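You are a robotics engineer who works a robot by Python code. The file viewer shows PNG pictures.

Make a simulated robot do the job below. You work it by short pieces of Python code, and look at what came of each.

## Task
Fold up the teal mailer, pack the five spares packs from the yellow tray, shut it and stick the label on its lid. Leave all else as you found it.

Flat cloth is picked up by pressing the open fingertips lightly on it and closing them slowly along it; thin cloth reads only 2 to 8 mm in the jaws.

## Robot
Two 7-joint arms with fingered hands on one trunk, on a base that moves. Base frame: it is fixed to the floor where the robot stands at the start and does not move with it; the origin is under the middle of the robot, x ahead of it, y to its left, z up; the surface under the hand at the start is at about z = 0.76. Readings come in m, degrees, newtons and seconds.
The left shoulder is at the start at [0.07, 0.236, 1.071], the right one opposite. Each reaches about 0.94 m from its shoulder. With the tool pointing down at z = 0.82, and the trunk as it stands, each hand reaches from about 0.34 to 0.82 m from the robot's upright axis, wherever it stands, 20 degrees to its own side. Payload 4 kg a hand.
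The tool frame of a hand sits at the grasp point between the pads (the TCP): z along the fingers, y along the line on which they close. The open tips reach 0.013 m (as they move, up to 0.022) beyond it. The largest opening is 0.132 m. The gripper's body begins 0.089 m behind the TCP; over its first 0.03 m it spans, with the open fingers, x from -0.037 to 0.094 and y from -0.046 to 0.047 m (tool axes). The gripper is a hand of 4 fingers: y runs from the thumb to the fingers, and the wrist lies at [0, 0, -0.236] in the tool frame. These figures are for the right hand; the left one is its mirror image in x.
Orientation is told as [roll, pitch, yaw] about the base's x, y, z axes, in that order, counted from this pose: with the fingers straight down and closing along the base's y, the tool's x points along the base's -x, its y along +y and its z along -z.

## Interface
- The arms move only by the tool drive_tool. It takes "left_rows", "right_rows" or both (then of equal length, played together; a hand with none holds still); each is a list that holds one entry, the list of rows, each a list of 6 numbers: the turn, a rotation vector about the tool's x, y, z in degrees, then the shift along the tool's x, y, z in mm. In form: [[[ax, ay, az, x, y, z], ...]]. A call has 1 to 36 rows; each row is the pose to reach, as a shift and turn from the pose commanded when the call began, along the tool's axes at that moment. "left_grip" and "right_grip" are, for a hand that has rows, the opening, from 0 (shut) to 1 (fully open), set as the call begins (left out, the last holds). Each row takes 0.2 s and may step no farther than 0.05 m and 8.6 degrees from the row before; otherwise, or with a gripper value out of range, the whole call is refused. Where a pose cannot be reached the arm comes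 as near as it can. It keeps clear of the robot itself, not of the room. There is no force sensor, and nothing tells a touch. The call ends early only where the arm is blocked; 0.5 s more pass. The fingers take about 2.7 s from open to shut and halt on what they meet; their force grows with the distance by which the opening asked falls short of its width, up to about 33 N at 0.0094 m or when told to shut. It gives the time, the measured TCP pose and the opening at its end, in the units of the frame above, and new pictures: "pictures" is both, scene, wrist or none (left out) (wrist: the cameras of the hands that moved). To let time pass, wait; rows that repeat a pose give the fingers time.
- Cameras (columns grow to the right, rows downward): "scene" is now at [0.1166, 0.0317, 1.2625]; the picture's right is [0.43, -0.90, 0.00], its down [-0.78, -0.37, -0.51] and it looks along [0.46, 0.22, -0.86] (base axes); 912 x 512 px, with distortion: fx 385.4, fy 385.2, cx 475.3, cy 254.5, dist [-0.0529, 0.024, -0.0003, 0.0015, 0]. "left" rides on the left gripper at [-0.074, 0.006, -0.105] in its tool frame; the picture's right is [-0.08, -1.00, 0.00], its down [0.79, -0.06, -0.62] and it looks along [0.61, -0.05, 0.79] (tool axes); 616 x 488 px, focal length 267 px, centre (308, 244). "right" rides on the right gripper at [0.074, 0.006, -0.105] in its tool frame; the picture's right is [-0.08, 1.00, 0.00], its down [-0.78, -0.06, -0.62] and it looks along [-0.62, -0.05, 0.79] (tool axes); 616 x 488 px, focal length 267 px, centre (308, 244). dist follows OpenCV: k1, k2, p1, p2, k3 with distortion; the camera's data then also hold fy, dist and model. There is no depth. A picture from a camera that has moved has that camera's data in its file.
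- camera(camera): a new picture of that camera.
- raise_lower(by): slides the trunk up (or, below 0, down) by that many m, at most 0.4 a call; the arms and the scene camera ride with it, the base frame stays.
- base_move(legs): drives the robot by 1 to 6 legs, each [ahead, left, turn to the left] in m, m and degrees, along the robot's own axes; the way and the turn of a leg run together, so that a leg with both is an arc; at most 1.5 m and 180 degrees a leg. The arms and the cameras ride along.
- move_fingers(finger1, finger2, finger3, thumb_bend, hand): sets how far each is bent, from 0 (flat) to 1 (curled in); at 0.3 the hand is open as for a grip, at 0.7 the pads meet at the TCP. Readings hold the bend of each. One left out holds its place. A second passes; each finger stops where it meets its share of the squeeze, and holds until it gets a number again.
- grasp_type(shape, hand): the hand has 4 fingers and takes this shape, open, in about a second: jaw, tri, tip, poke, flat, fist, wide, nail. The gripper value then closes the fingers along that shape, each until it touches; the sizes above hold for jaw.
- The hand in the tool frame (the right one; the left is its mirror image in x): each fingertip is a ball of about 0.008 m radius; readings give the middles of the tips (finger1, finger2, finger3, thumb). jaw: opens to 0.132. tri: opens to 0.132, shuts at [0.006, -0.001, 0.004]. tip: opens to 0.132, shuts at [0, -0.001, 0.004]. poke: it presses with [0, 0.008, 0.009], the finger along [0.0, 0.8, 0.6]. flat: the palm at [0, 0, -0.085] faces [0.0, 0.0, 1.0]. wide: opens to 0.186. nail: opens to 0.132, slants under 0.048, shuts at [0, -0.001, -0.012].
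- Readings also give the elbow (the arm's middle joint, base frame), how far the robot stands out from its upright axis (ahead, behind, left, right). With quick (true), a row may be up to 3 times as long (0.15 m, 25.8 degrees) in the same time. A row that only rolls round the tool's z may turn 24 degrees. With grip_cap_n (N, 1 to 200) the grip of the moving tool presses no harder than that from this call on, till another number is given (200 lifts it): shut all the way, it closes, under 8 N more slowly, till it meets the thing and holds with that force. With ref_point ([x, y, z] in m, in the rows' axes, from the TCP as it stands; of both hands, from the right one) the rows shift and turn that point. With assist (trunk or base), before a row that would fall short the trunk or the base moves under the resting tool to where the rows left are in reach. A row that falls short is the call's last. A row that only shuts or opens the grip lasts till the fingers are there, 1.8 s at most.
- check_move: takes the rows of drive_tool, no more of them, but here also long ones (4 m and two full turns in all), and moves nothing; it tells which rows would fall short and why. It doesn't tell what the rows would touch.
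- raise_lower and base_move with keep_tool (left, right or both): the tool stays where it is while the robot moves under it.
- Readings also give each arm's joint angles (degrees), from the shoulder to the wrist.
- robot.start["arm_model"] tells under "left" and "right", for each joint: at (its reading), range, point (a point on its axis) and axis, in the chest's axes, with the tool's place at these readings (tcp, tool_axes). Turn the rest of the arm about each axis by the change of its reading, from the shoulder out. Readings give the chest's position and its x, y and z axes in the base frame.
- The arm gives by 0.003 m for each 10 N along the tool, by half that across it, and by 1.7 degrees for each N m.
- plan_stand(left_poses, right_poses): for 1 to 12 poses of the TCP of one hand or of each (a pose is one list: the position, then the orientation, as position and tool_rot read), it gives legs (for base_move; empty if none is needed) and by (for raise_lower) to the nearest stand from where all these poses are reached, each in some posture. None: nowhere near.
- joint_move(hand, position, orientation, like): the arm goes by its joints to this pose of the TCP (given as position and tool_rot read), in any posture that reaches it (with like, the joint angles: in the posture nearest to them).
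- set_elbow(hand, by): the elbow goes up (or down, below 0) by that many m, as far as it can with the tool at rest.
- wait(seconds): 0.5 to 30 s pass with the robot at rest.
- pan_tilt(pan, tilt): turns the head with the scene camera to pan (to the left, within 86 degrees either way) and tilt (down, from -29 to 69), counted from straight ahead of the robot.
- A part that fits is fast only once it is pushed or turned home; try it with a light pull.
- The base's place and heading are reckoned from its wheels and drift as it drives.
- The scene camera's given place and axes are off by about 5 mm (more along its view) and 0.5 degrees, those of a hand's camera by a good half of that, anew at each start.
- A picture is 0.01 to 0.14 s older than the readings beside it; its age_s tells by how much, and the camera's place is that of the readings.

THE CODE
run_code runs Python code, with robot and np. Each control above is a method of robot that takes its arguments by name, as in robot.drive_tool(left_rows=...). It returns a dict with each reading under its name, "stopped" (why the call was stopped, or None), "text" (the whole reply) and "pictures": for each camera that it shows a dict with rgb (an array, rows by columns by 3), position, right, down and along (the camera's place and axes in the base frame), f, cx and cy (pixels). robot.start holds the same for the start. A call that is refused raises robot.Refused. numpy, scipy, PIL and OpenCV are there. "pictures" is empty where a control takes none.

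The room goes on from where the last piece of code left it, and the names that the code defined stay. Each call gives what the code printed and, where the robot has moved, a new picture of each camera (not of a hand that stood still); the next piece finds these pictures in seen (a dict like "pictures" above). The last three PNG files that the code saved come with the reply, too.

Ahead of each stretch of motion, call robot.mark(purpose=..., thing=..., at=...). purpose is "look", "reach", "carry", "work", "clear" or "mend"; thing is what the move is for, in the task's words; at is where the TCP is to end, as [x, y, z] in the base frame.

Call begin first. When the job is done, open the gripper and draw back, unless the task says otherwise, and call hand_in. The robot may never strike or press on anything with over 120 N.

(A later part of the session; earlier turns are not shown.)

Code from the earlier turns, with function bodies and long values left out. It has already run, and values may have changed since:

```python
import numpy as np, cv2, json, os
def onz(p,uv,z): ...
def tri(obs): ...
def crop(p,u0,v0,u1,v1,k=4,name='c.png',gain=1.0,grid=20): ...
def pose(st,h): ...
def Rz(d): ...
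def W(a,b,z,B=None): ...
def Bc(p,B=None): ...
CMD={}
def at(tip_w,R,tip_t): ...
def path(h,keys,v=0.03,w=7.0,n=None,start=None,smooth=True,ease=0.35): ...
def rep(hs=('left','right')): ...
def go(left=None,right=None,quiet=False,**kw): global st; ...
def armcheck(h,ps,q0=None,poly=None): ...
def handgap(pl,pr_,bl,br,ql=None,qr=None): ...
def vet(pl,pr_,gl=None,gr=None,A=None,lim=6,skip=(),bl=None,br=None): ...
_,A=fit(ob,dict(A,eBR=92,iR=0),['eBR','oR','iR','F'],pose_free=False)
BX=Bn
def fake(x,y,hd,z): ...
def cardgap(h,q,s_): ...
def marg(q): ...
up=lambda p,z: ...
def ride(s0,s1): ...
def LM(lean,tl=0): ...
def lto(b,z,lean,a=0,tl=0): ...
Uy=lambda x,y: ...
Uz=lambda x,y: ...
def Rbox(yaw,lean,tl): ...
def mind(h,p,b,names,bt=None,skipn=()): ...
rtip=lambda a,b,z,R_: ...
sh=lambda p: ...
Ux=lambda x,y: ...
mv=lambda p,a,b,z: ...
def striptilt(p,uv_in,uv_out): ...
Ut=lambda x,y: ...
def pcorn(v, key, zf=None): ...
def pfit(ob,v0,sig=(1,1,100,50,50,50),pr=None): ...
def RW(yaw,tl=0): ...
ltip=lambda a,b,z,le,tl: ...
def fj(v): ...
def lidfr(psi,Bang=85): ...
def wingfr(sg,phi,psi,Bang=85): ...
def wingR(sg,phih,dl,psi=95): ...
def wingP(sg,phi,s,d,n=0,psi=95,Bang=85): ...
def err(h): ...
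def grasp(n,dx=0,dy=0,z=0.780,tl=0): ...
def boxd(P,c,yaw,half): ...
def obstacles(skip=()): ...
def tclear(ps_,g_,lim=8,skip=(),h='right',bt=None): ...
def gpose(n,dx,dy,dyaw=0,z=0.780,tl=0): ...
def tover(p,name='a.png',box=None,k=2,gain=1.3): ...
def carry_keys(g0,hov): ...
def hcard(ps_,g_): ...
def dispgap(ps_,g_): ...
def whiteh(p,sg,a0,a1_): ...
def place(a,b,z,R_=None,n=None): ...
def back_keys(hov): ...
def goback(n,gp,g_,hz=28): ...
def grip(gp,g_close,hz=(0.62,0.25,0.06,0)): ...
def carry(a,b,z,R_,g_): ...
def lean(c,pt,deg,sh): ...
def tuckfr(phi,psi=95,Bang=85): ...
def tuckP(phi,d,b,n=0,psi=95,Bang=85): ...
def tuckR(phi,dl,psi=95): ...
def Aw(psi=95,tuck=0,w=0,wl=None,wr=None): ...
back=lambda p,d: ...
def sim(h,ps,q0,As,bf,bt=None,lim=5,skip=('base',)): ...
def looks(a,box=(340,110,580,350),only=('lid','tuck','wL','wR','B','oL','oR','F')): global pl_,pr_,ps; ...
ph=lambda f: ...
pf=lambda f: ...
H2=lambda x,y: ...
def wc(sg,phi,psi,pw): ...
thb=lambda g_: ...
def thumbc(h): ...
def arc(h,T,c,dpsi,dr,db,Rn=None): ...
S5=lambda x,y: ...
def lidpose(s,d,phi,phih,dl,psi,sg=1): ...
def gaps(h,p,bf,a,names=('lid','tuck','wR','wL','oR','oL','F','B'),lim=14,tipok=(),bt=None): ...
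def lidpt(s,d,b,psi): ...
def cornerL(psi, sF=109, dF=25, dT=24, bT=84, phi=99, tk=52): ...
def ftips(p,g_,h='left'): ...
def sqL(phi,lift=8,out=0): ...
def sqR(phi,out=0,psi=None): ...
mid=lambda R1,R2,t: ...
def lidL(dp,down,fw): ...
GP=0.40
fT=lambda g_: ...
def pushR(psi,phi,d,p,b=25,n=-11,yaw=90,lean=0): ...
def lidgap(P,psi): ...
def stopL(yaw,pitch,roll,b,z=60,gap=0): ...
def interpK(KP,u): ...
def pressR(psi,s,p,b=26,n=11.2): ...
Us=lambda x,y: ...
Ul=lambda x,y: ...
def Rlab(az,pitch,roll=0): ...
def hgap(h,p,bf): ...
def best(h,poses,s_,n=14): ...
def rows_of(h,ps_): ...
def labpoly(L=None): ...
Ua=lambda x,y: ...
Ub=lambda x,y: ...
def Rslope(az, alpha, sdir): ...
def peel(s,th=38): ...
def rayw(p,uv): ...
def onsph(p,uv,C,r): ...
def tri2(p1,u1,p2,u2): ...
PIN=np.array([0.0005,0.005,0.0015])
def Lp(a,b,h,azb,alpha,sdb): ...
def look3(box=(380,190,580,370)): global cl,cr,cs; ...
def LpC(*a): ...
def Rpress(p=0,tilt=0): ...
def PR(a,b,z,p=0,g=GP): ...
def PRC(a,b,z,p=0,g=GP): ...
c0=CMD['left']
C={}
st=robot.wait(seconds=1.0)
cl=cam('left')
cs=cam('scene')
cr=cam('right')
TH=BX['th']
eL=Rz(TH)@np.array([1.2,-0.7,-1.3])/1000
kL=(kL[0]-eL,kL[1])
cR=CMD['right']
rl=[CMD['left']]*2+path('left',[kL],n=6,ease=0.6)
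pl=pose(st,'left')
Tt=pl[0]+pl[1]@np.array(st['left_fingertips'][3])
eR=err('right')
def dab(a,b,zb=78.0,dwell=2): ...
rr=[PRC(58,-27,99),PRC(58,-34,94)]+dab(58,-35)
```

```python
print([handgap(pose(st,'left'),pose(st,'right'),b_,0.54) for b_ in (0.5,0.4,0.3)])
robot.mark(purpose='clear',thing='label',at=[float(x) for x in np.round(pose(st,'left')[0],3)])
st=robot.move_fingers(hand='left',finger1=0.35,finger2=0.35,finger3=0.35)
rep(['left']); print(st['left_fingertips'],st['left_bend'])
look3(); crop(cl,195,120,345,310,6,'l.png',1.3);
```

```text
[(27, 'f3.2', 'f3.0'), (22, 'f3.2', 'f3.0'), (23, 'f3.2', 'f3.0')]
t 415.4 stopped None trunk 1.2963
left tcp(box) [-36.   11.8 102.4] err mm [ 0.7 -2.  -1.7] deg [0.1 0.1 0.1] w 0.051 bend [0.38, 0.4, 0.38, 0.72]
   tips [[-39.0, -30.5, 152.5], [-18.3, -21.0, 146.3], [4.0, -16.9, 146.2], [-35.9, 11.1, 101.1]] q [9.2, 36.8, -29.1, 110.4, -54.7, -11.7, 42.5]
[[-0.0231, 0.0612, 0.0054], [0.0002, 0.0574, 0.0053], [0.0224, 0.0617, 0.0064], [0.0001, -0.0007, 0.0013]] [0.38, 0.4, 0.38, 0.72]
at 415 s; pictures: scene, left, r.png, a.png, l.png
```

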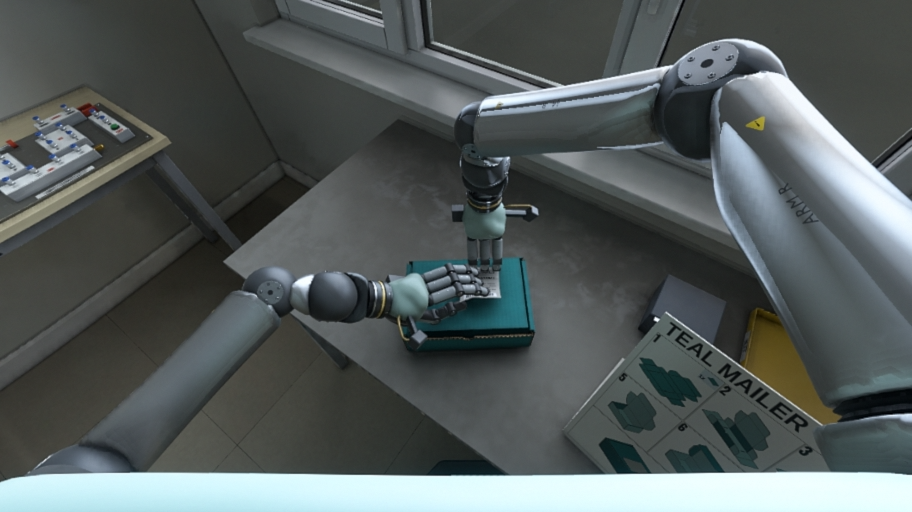

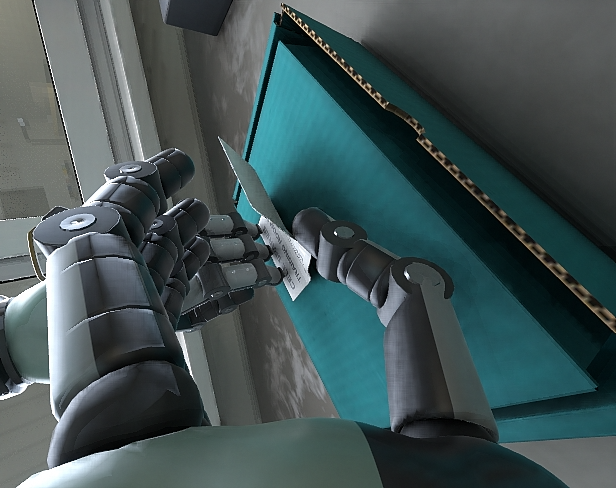

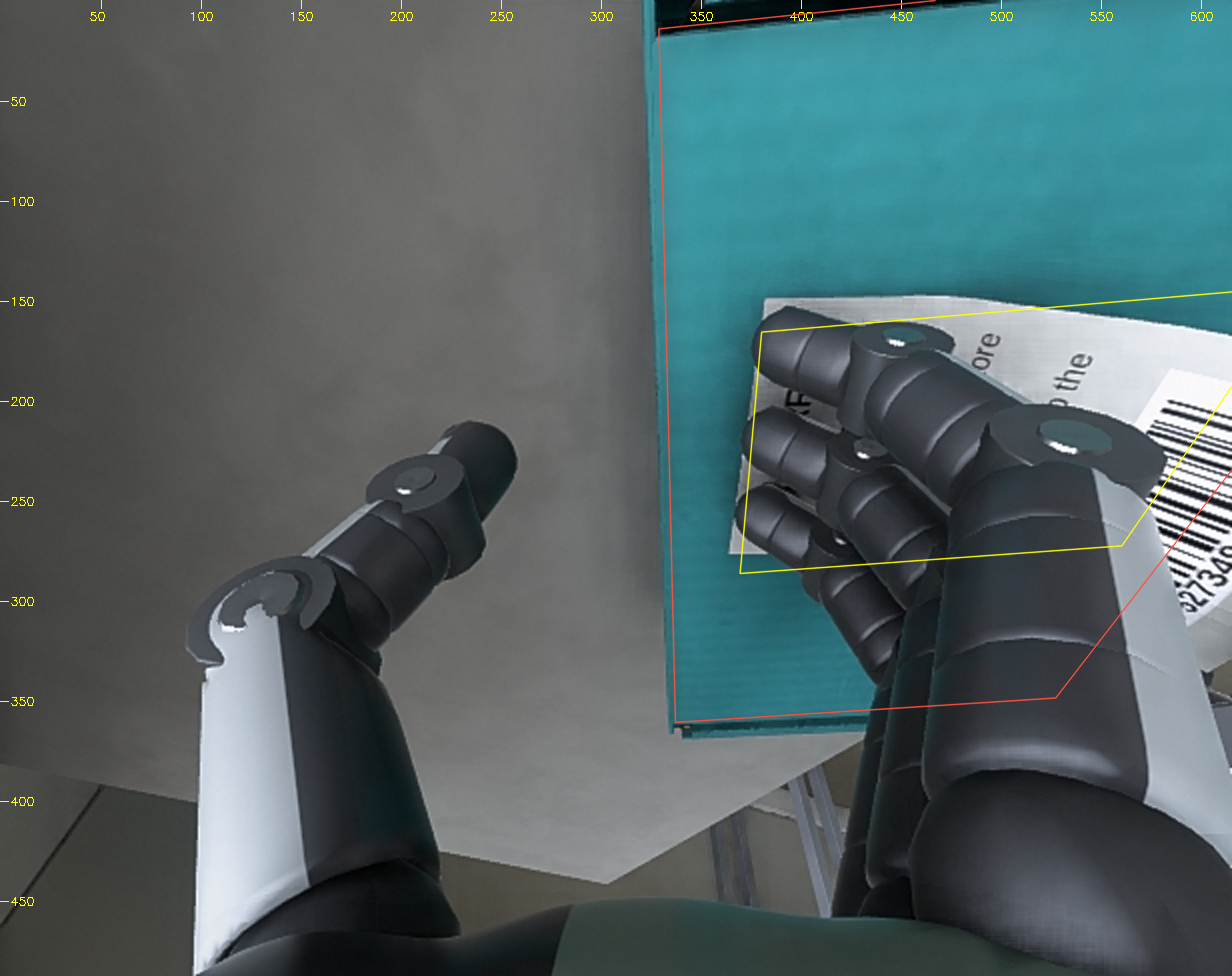

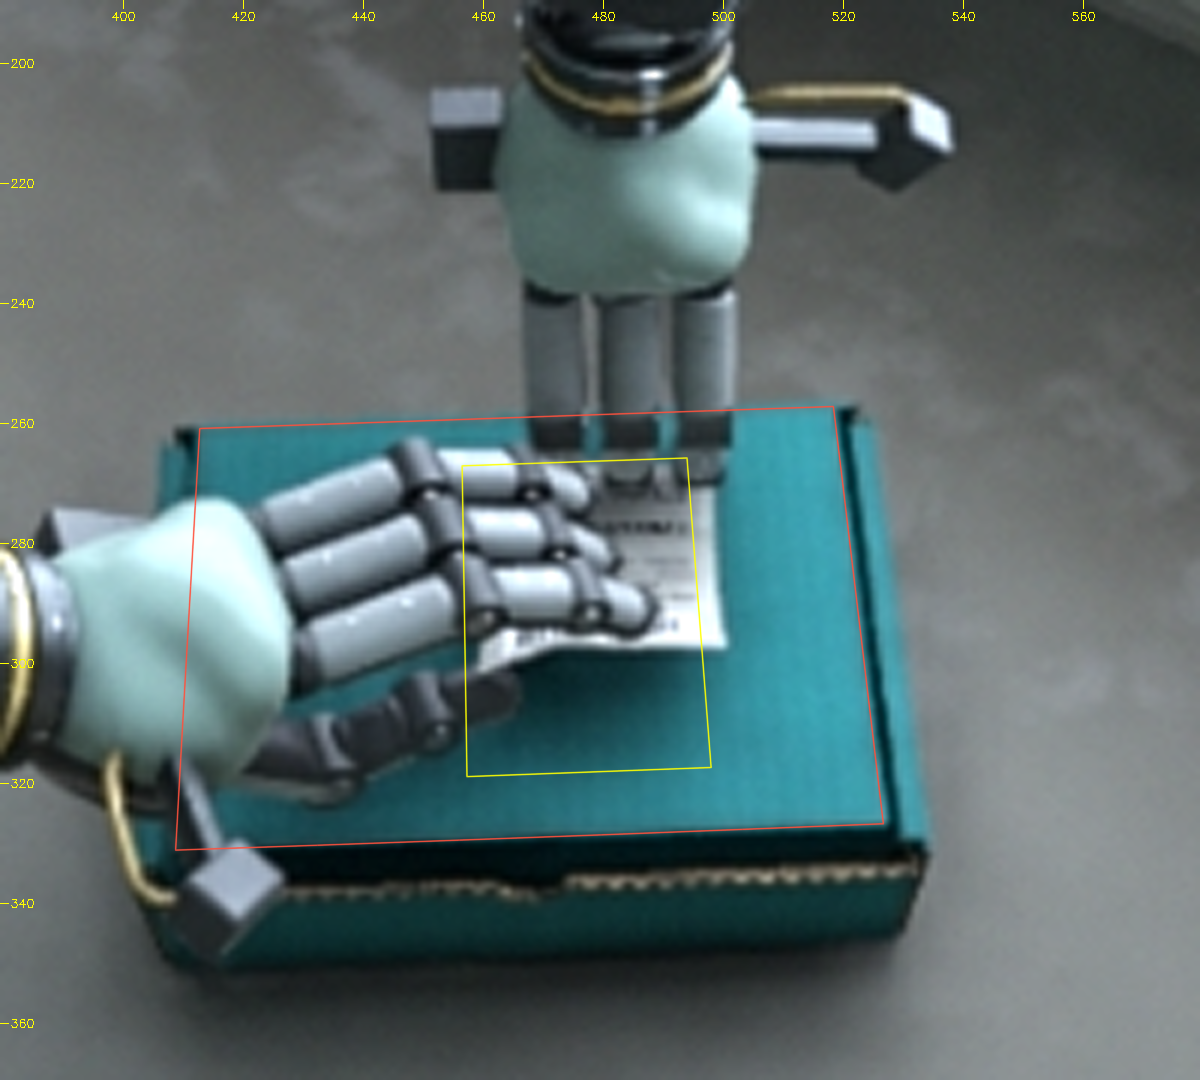

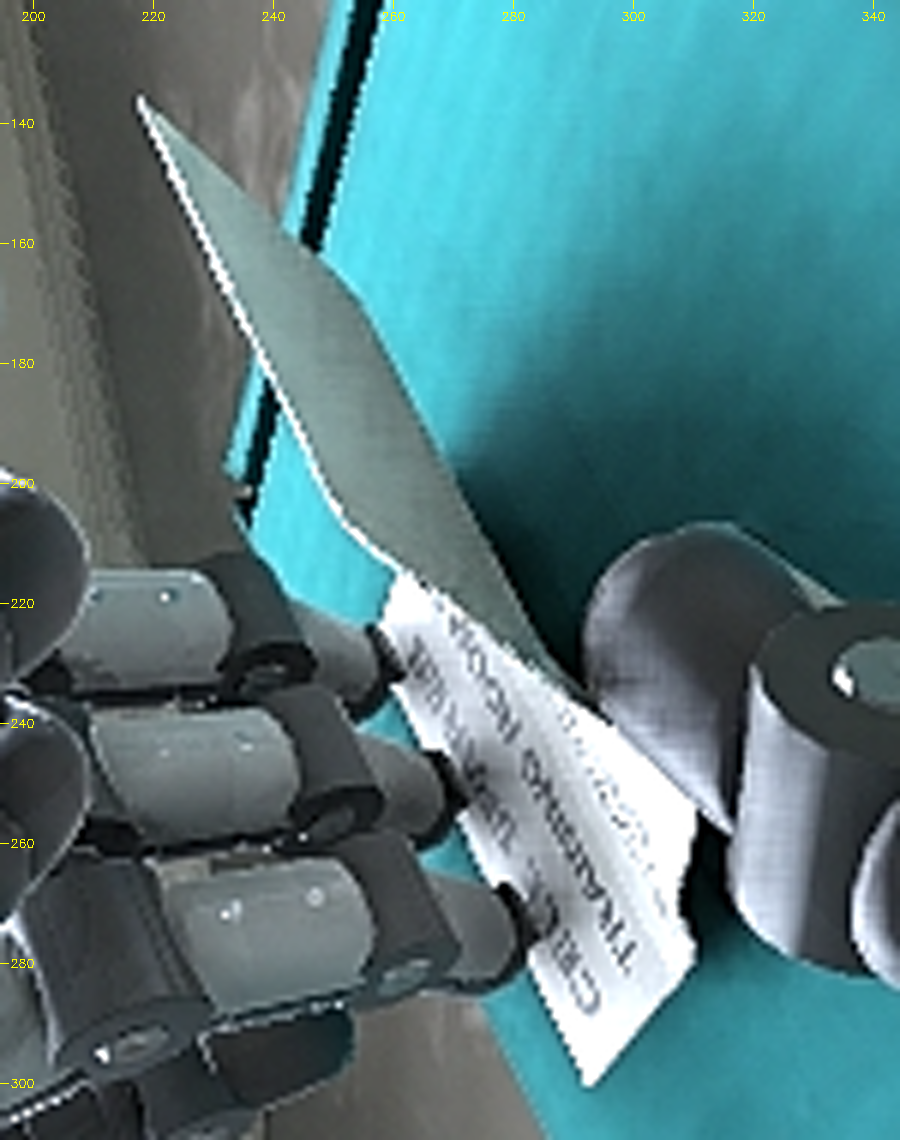

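```python
X,e=tri([(cs,(459,301.7)),(cl,(294,237))]); print('NL',np.round(Bc(X),1),e)
rr=[PRC(58,-35,84),PRC(58,-33,91),PRC(58,-27,95),PRC(58,-21,95)]
print(vet(None,rr,A=A,bl=0.36,br=0.54,skip=('lid',)))
robot.mark(purpose='work',thing='label',at=[float(x) for x in np.round(PR(58,-18,82)[0],3)])
go(right=rr)
look3(); crop(cl,195,120,345,310,6,'l.png',1.3);
```

```text
NL [-34.4  14.4 111.4] [array([-0.3, -0.3]), array([ 0.4, -1.6])]
right err 0.000 margins [ 75.  22.  22.  67.  25.  99. 152.] end [  95.   -1. -125.   69.  -59.   16.  -19.] arm-obstacle mm 224
hand gap (19, 'f3.2', 'f2.0', 3)
CHECK 0 4 every row is in reach
every row is in reach
t 416.7 stopped None trunk 1.2955
right tcp(box) [ 91.7 -18.9  99.4] err mm [0.8 1.7 0.7] deg [-0.3  0.2 -0.1] w 0.0527 bend [0.54, 0.54, 0.54, 0.54]
   tips [[57.9, -41.2, 95.3], [57.2, -18.7, 92.8], [56.3, 4.3, 94.0], [127.5, -18.9, 95.3]] q [94.6, -1.0, -124.4, 68.8, -59.0, 16.0, -19.1]
at 417 s; pictures: scene, right, left, r.png, a.png, l.png
```

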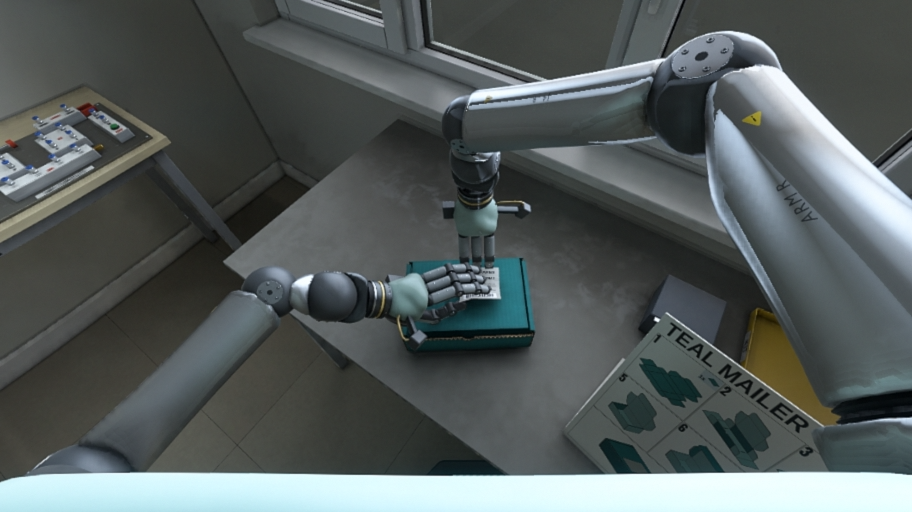

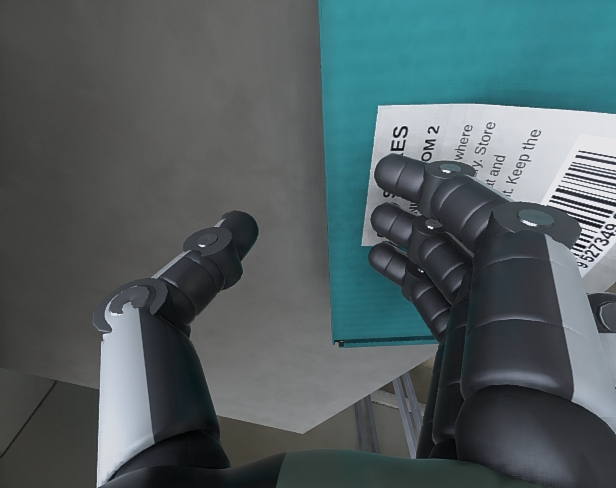

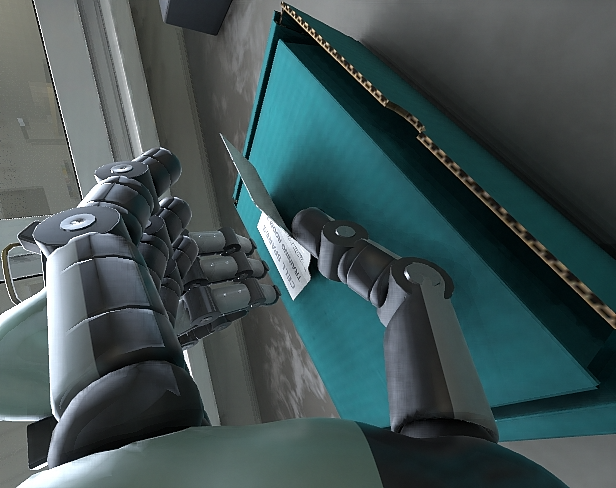

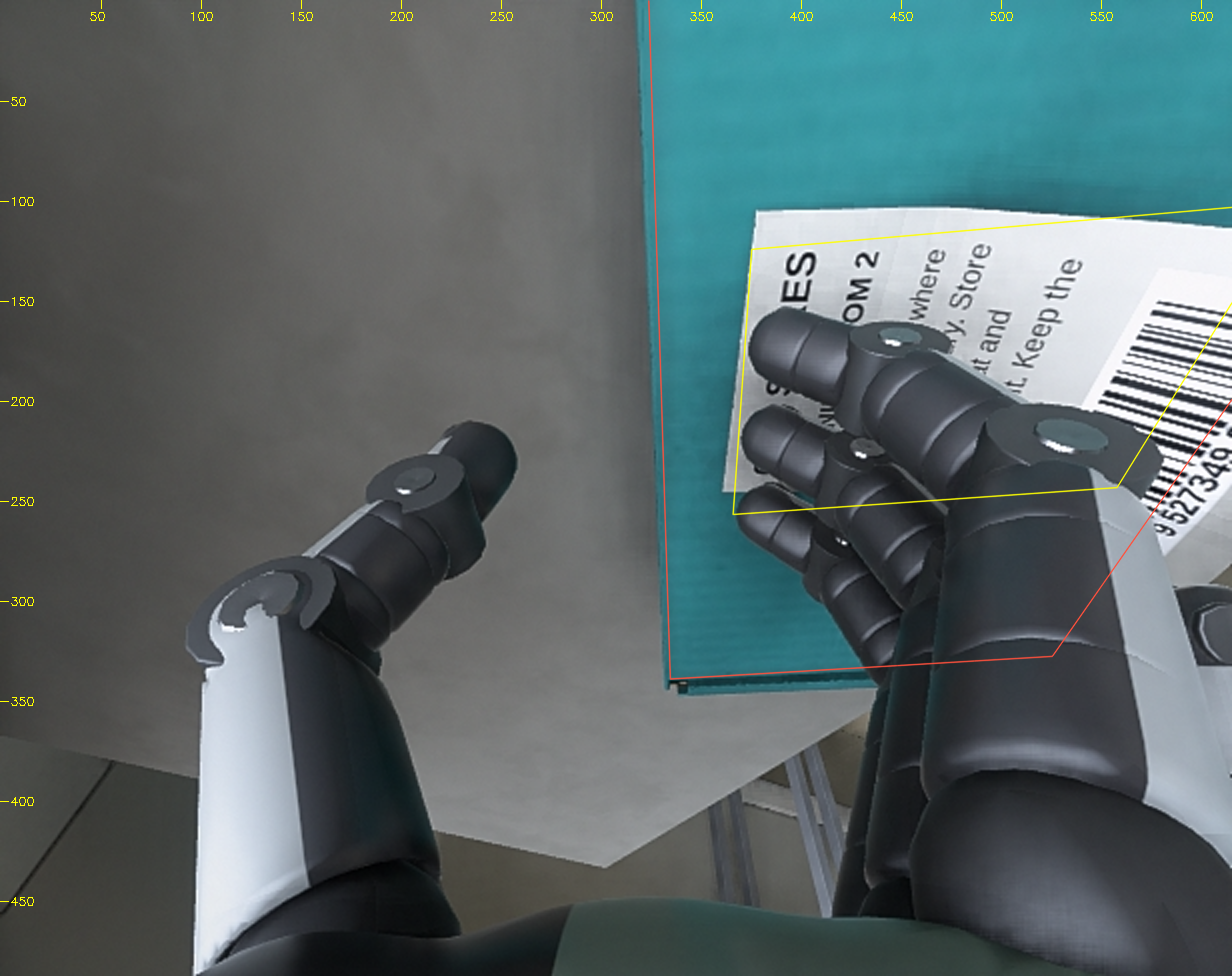

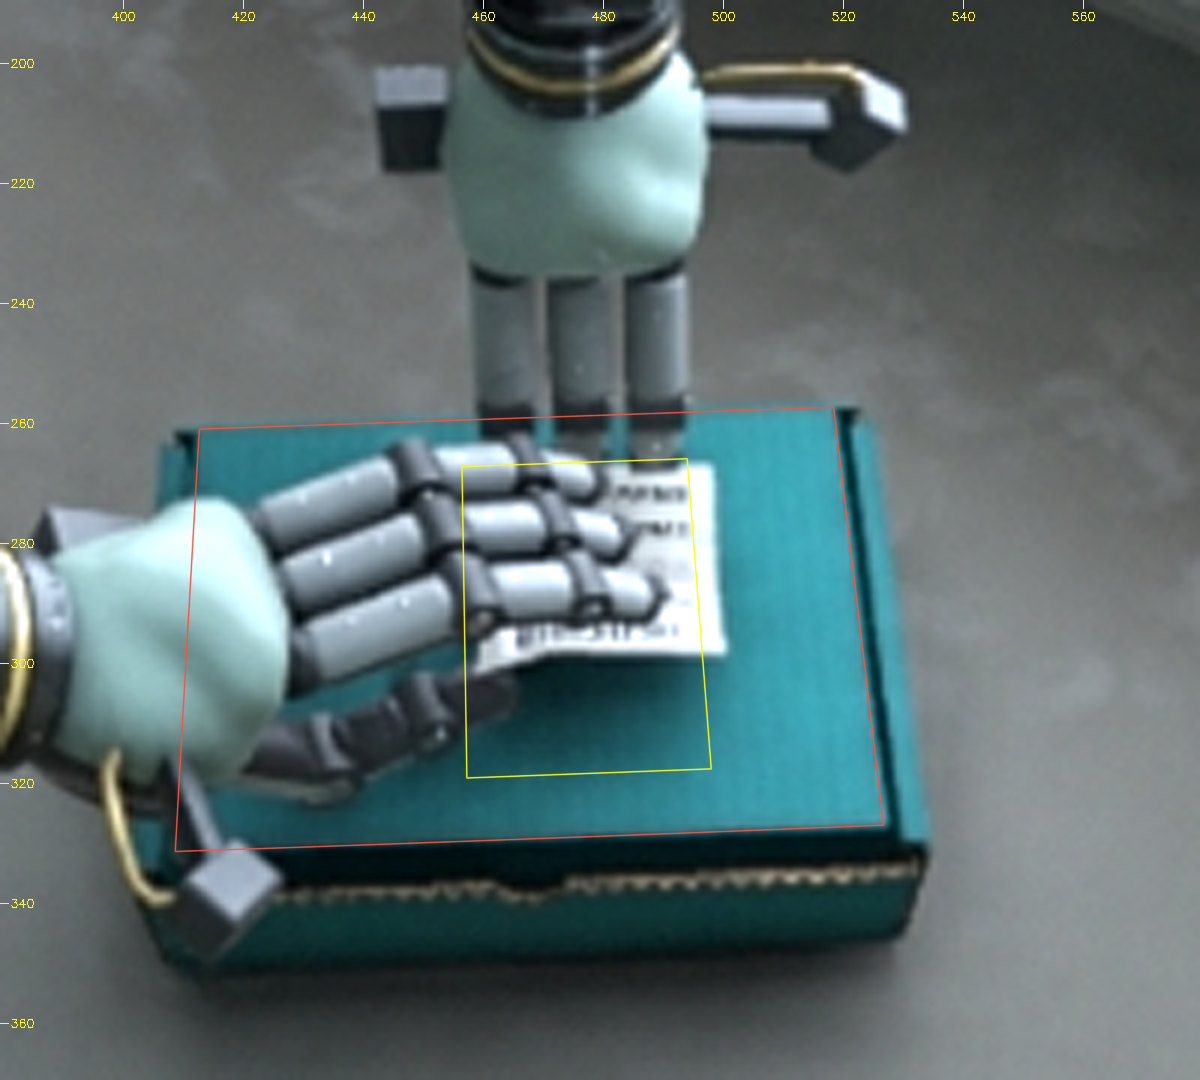

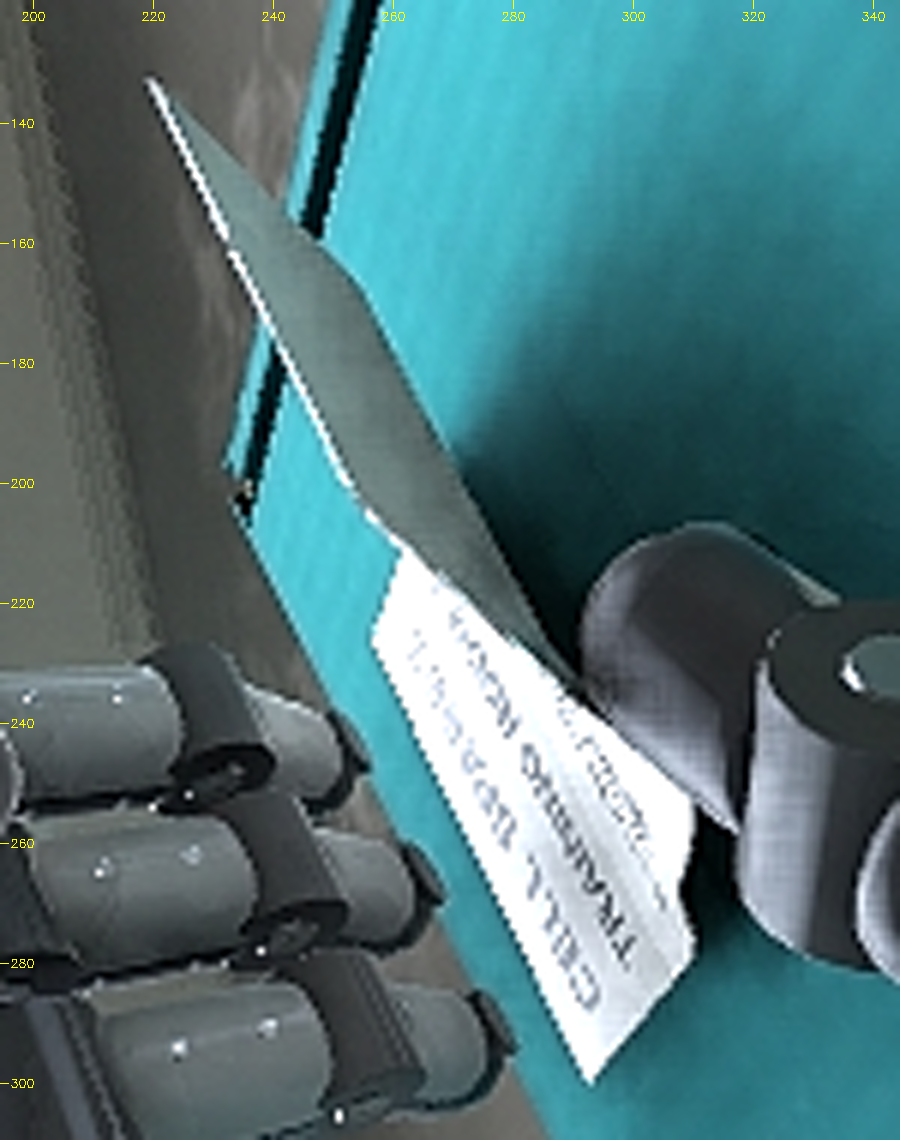

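```python
pl=pose(st,'left')
print('FR',np.round(Bc(onz(cr,(377.5,105),0.8372)),1),'FL',np.round(Bc(onz(cr,(361,245),0.8372)),1),'kink',np.round(Bc(onz(cr,(472,102.5),0.8372)),1))
X,e=tri([(cl,(219.5,132.5)),(cs,(500.3,298.2))]); print('NR',np.round(Bc(X),1),e)
for bl_ in (0.35,0.5,0.58,0.62):
    print(bl_,[(p_,a,b,handgap(pl,PR(a,b,82,p_),bl_,0.54)[0]) for p_ in (0,-10,-20) for a,b in ((30,-40),(30,-11))])
for p_ in (0,-10,-20):
    q=PR(30,-11,82,p_); print(p_,np.round(Bc(q[0]+q[1]@thb(GP))),gaps('right',q,0.54,A,lim=10,tipok=('lid',)))
    armcheck('right',path('right',[q],n=6))
```

```text
FR [ 62.1 -64.3  74.2] FL [65.9 10.5 74.2] kink [ 22.8 -62.1  74.2]
NR [-34.  -60.  119.7] [array([ 0.6, -1.3]), array([-0.2, -0.4])]
0.35 [(0, 30, -40, -5), (0, 30, -11, -4), (-10, 30, -40, 4), (-10, 30, -11, 5), (-20, 30, -40, 12), (-20, 30, -11, 13)]
0.5 [(0, 30, -40, 2), (0, 30, -11, -1), (-10, 30, -40, 10), (-10, 30, -11, 8), (-20, 30, -40, 17), (-20, 30, -11, 16)]
0.58 [(0, 30, -40, 10), (0, 30, -11, 0), (-10, 30, -40, 16), (-10, 30, -11, 9), (-20, 30, -40, 21), (-20, 30, -11, 18)]
0.62 [(0, 30, -40, 15), (0, 30, -11, 0), (-10, 30, -40, 20), (-10, 30, -11, 10), (-20, 30, -40, 24), (-20, 30, -11, 18)]
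0 [101. -11.  83.] {'B': ('th.2', 9.7)}
right err 0.000 margins [ 75.  23.  23.  68.  25.  99. 153.] end [  94.    0. -123.   74.  -59.   12.  -16.] arm-obstacle mm 224
-10 [100. -11.  70.] {'B': ('th.2', 6.2)}
right err 0.000 margins [ 76.  17.  20.  57.  22.  87. 148.] end [  91.   -6. -127.   59.  -62.   28.  -24.] arm-obstacle mm 217
-20 [ 97. -11.  59.] {'B': ('th.2', 3.8)}
right err 0.000 margins [ 76.   5.   4.  32.  19.  60. 138.] end [  85.  -18. -143.   34.  -65.   55.  -34.] arm-obstacle mm 209
at 417 s; pictures: none, as the robot has not moved
```

```python
eR=Rz(TH)@np.array([1.0,0.3,1.1])/1000
def dab(a,b,zb=78.0,dwell=2,p=0): return [PRC(a,b,88,p),PRC(a,b,82,p),PRC(a,b,zb+1,p)]+[PRC(a,b,zb,p)]*dwell
def hop(p0,p1,z=94):
    (a0,b0,t0),(a1,b1,t1)=p0,p1
    return [PRC(a0,b0,86,t0)]+[PRC(a0+(a1-a0)*u,b0+(b1-b0)*u,z,t0+(t1-t0)*u) for u in (0.2,0.75)]
rr=[PRC(59,-16,93)]+dab(59,-14)+hop((59,-14,0),(30,-39,-7),z=97)+dab(30,-39,p=-7)+hop((30,-39,-7),(31,-12,-9))+dab(31,-12,76.5,2,-9)
print(vet(None,rr,A=A,bl=0.57,br=0.54,skip=('lid',)))
robot.mark(purpose='work',thing='label',at=[float(x) for x in np.round(PR(31,-12,82,-9)[0],3)])
st=robot.move_fingers(hand='left',finger1=0.56,finger2=0.56,finger3=0.58)
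go(right=rr); rep(['left']); print(st['right_bend'],np.round((err('right')-eR)*1000,1))
look3(); crop(cl,195,120,345,310,6,'l.png',1.3);
```

```text
right err 0.000 margins [ 75.  18.  20.  58.  22.  88. 148.] end [  91.   -5. -127.   60.  -61.   26.  -24.] arm-obstacle mm 214
   right 9 {'B': ('th.2', 5.7)}
   right 10 {'B': ('th.2', 4.6)}
   right 11 {'B': ('th.2', 4.7)}
   right 12 {'B': ('th.2', 4.8)}
   right 13 {'B': ('th.2', 4.8)}
   right 14 {'B': ('th.2', 5.1)}
   right 17 {'B': ('th.2', 5.6)}
   right 18 {'B': ('th.2', 5.4)}
   right 19 {'B': ('th.2', 5.7)}
   right 20 {'B': ('th.2', 5.7)}
   right 21 {'B': ('th.2', 5.7)}
hand gap (9, 'f3.1', 'f3.0', 17)
CHECK 0 22 every row is in reach
every row is in reach
t 422.7 stopped None trunk 1.2962
right tcp(box) [ 68.  -12.4  80. ] err mm [ 2.9 -0.1  5.1] deg [-0.2  0.5 -0. ] w 0.0537 bend [0.54, 0.54, 0.53, 0.54]
   tips [[32.7, -35.2, 81.1], [32.6, -12.7, 81.1], [32.2, 10.7, 80.4], [102.8, -12.4, 70.1]] q [90.5, -5.8, -126.1, 58.2, -62.6, 27.1, -24.6]
t 422.7 stopped None trunk 1.2962
left tcp(box) [-35.8  12.7 102.3] err mm [ 1.  -1.  -1.8] deg [0.1 0.1 0.1] w 0.0248 bend [0.56, 0.56, 0.57, 0.72]
   tips [[-47.3, -13.8, 128.2], [-25.3, -6.9, 126.0], [-5.1, 1.3, 120.7], [-35.7, 12.1, 101.0]] q [9.2, 36.8, -29.1, 110.4, -54.7, -11.7, 42.5]
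[0.54, 0.54, 0.53, 0.54] [1.7 0.8 4. ]
at 423 s; pictures: scene, right, left, r.png, a.png, l.png
```

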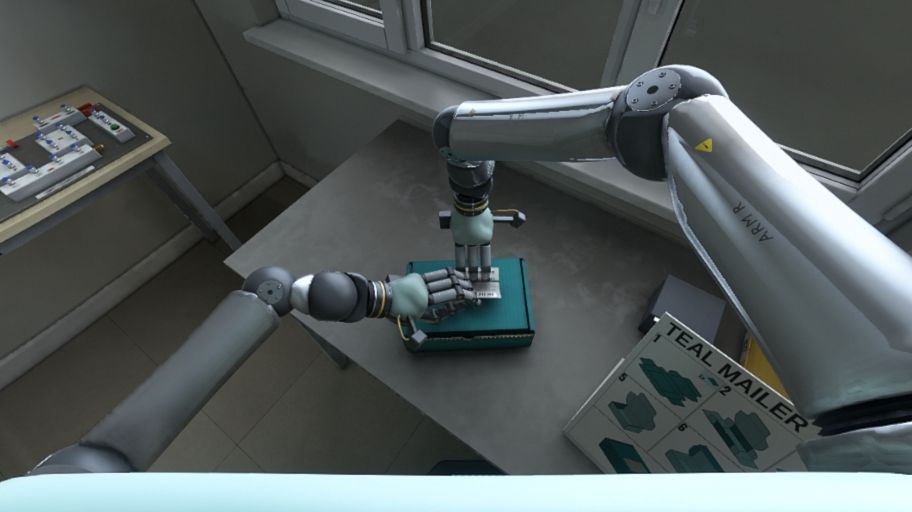

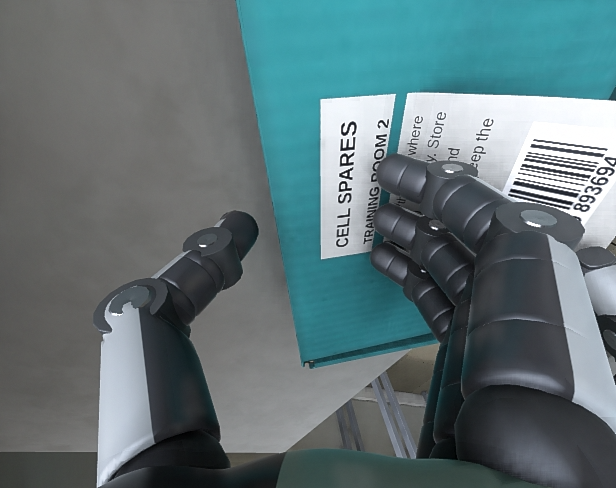

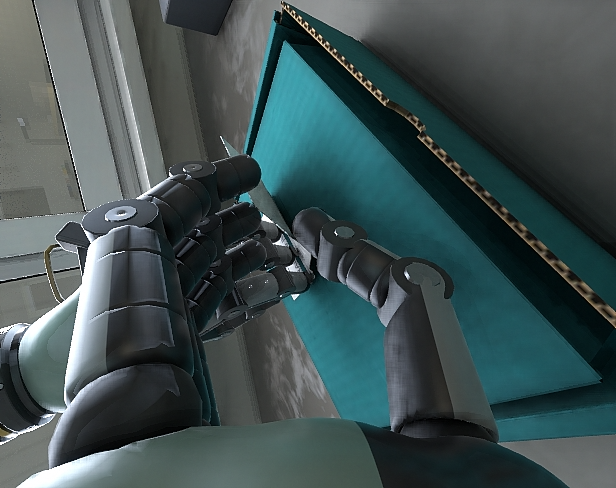

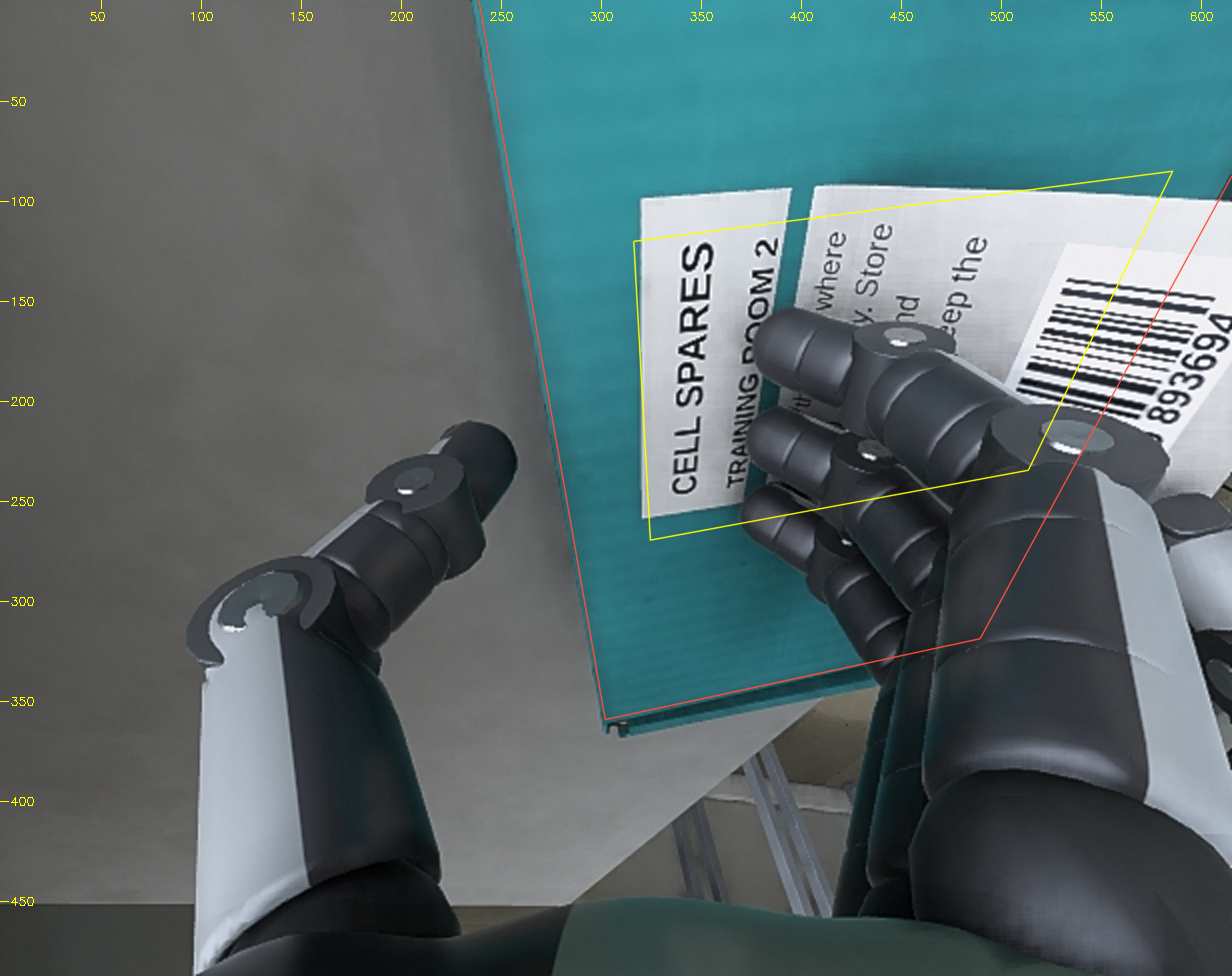

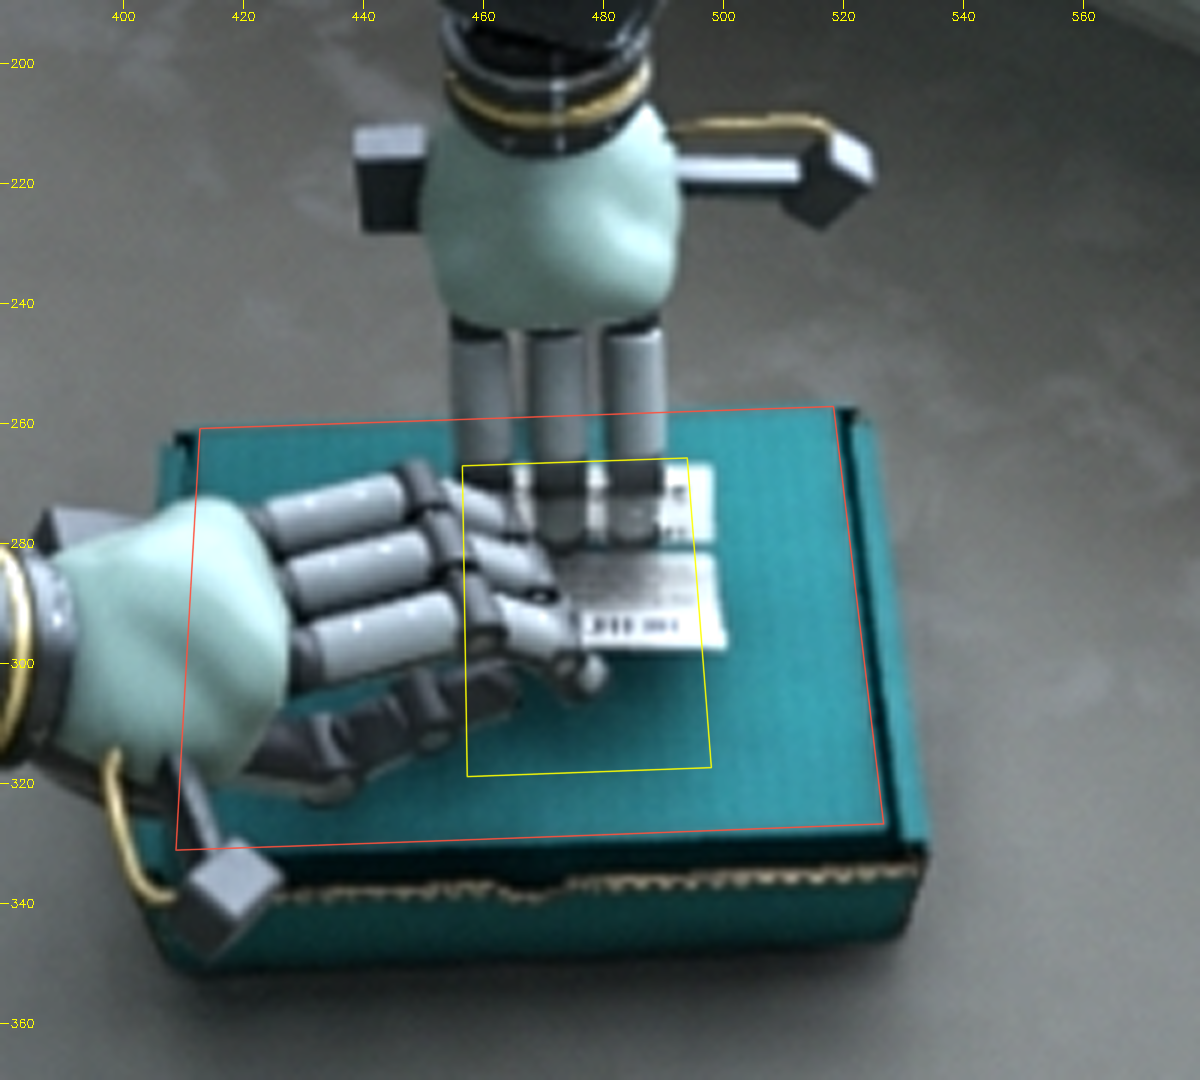

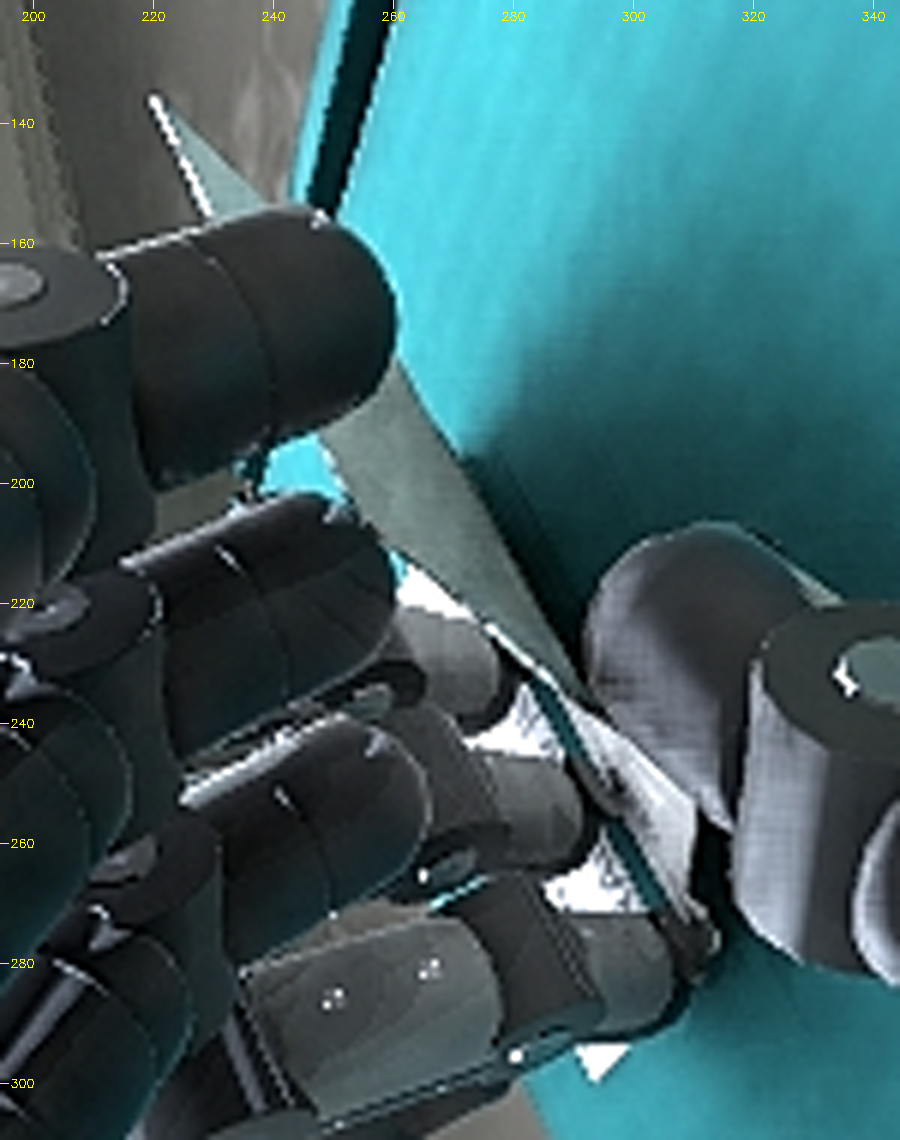

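```python
c1=CMD['left']; e0=err('left'); eR0=err('right')
rl=[mv(c1,-0.9*s,0.43*s,0) for s in (2,4,6,8,10)]
print([gaps('left',(p[0]+e0,p[1]),0.57,A,lim=12,bt=0.72) for p in rl[-1:]])
robot.mark(purpose='mend',thing='label',at=[float(x) for x in np.round(rl[-1][0]+e0,3)])
go(left=rl); rep(['right']); print(st['left_fingertips'],np.round(Rz(TH).T@(err('left')-e0)*1000,1),np.round(Rz(TH).T@(err('right')-eR0)*1000,1))
look3(); crop(cl,195,120,345,310,6,'l.png',1.3);
```

```text
[{'lid': ('th.1', 5.3), 'tuck': ('th.1', 11.0)}]
t 424.2 stopped None trunk 1.2962
left tcp(box) [-45.6  16.2 103.5] err mm [ 0.2 -1.8 -0.6] deg [0.  0.1 0.2] w 0.0248 bend [0.56, 0.56, 0.57, 0.72]
   tips [[-57.0, -10.4, 129.5], [-35.0, -3.4, 127.2], [-14.9, 4.8, 121.9], [-45.5, 15.5, 102.2]] q [7.7, 37.8, -28.6, 112.1, -54.3, -11.7, 42.7]
t 424.2 stopped None trunk 1.2962
right tcp(box) [ 67.6 -12.3  80.2] err mm [ 2.4 -0.   5.3] deg [-0.2  0.6 -0. ] w 0.0531 bend [0.54, 0.54, 0.54, 0.54]
   tips [[32.2, -35.1, 81.4], [33.3, -12.1, 81.1], [31.8, 10.8, 80.7], [102.3, -12.3, 70.3]] q [90.5, -5.8, -126.2, 58.1, -62.6, 27.2, -24.7]
[[-0.0228, 0.0311, 0.0047], [0.0004, 0.0322, 0.0046], [0.0226, 0.0296, 0.0049], [0.0001, -0.0007, 0.0013]] [-0.8 -0.8  1.2] [-0.4  0.1  0.2]
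at 424 s; pictures: scene, left, r.png, a.png, l.png
```

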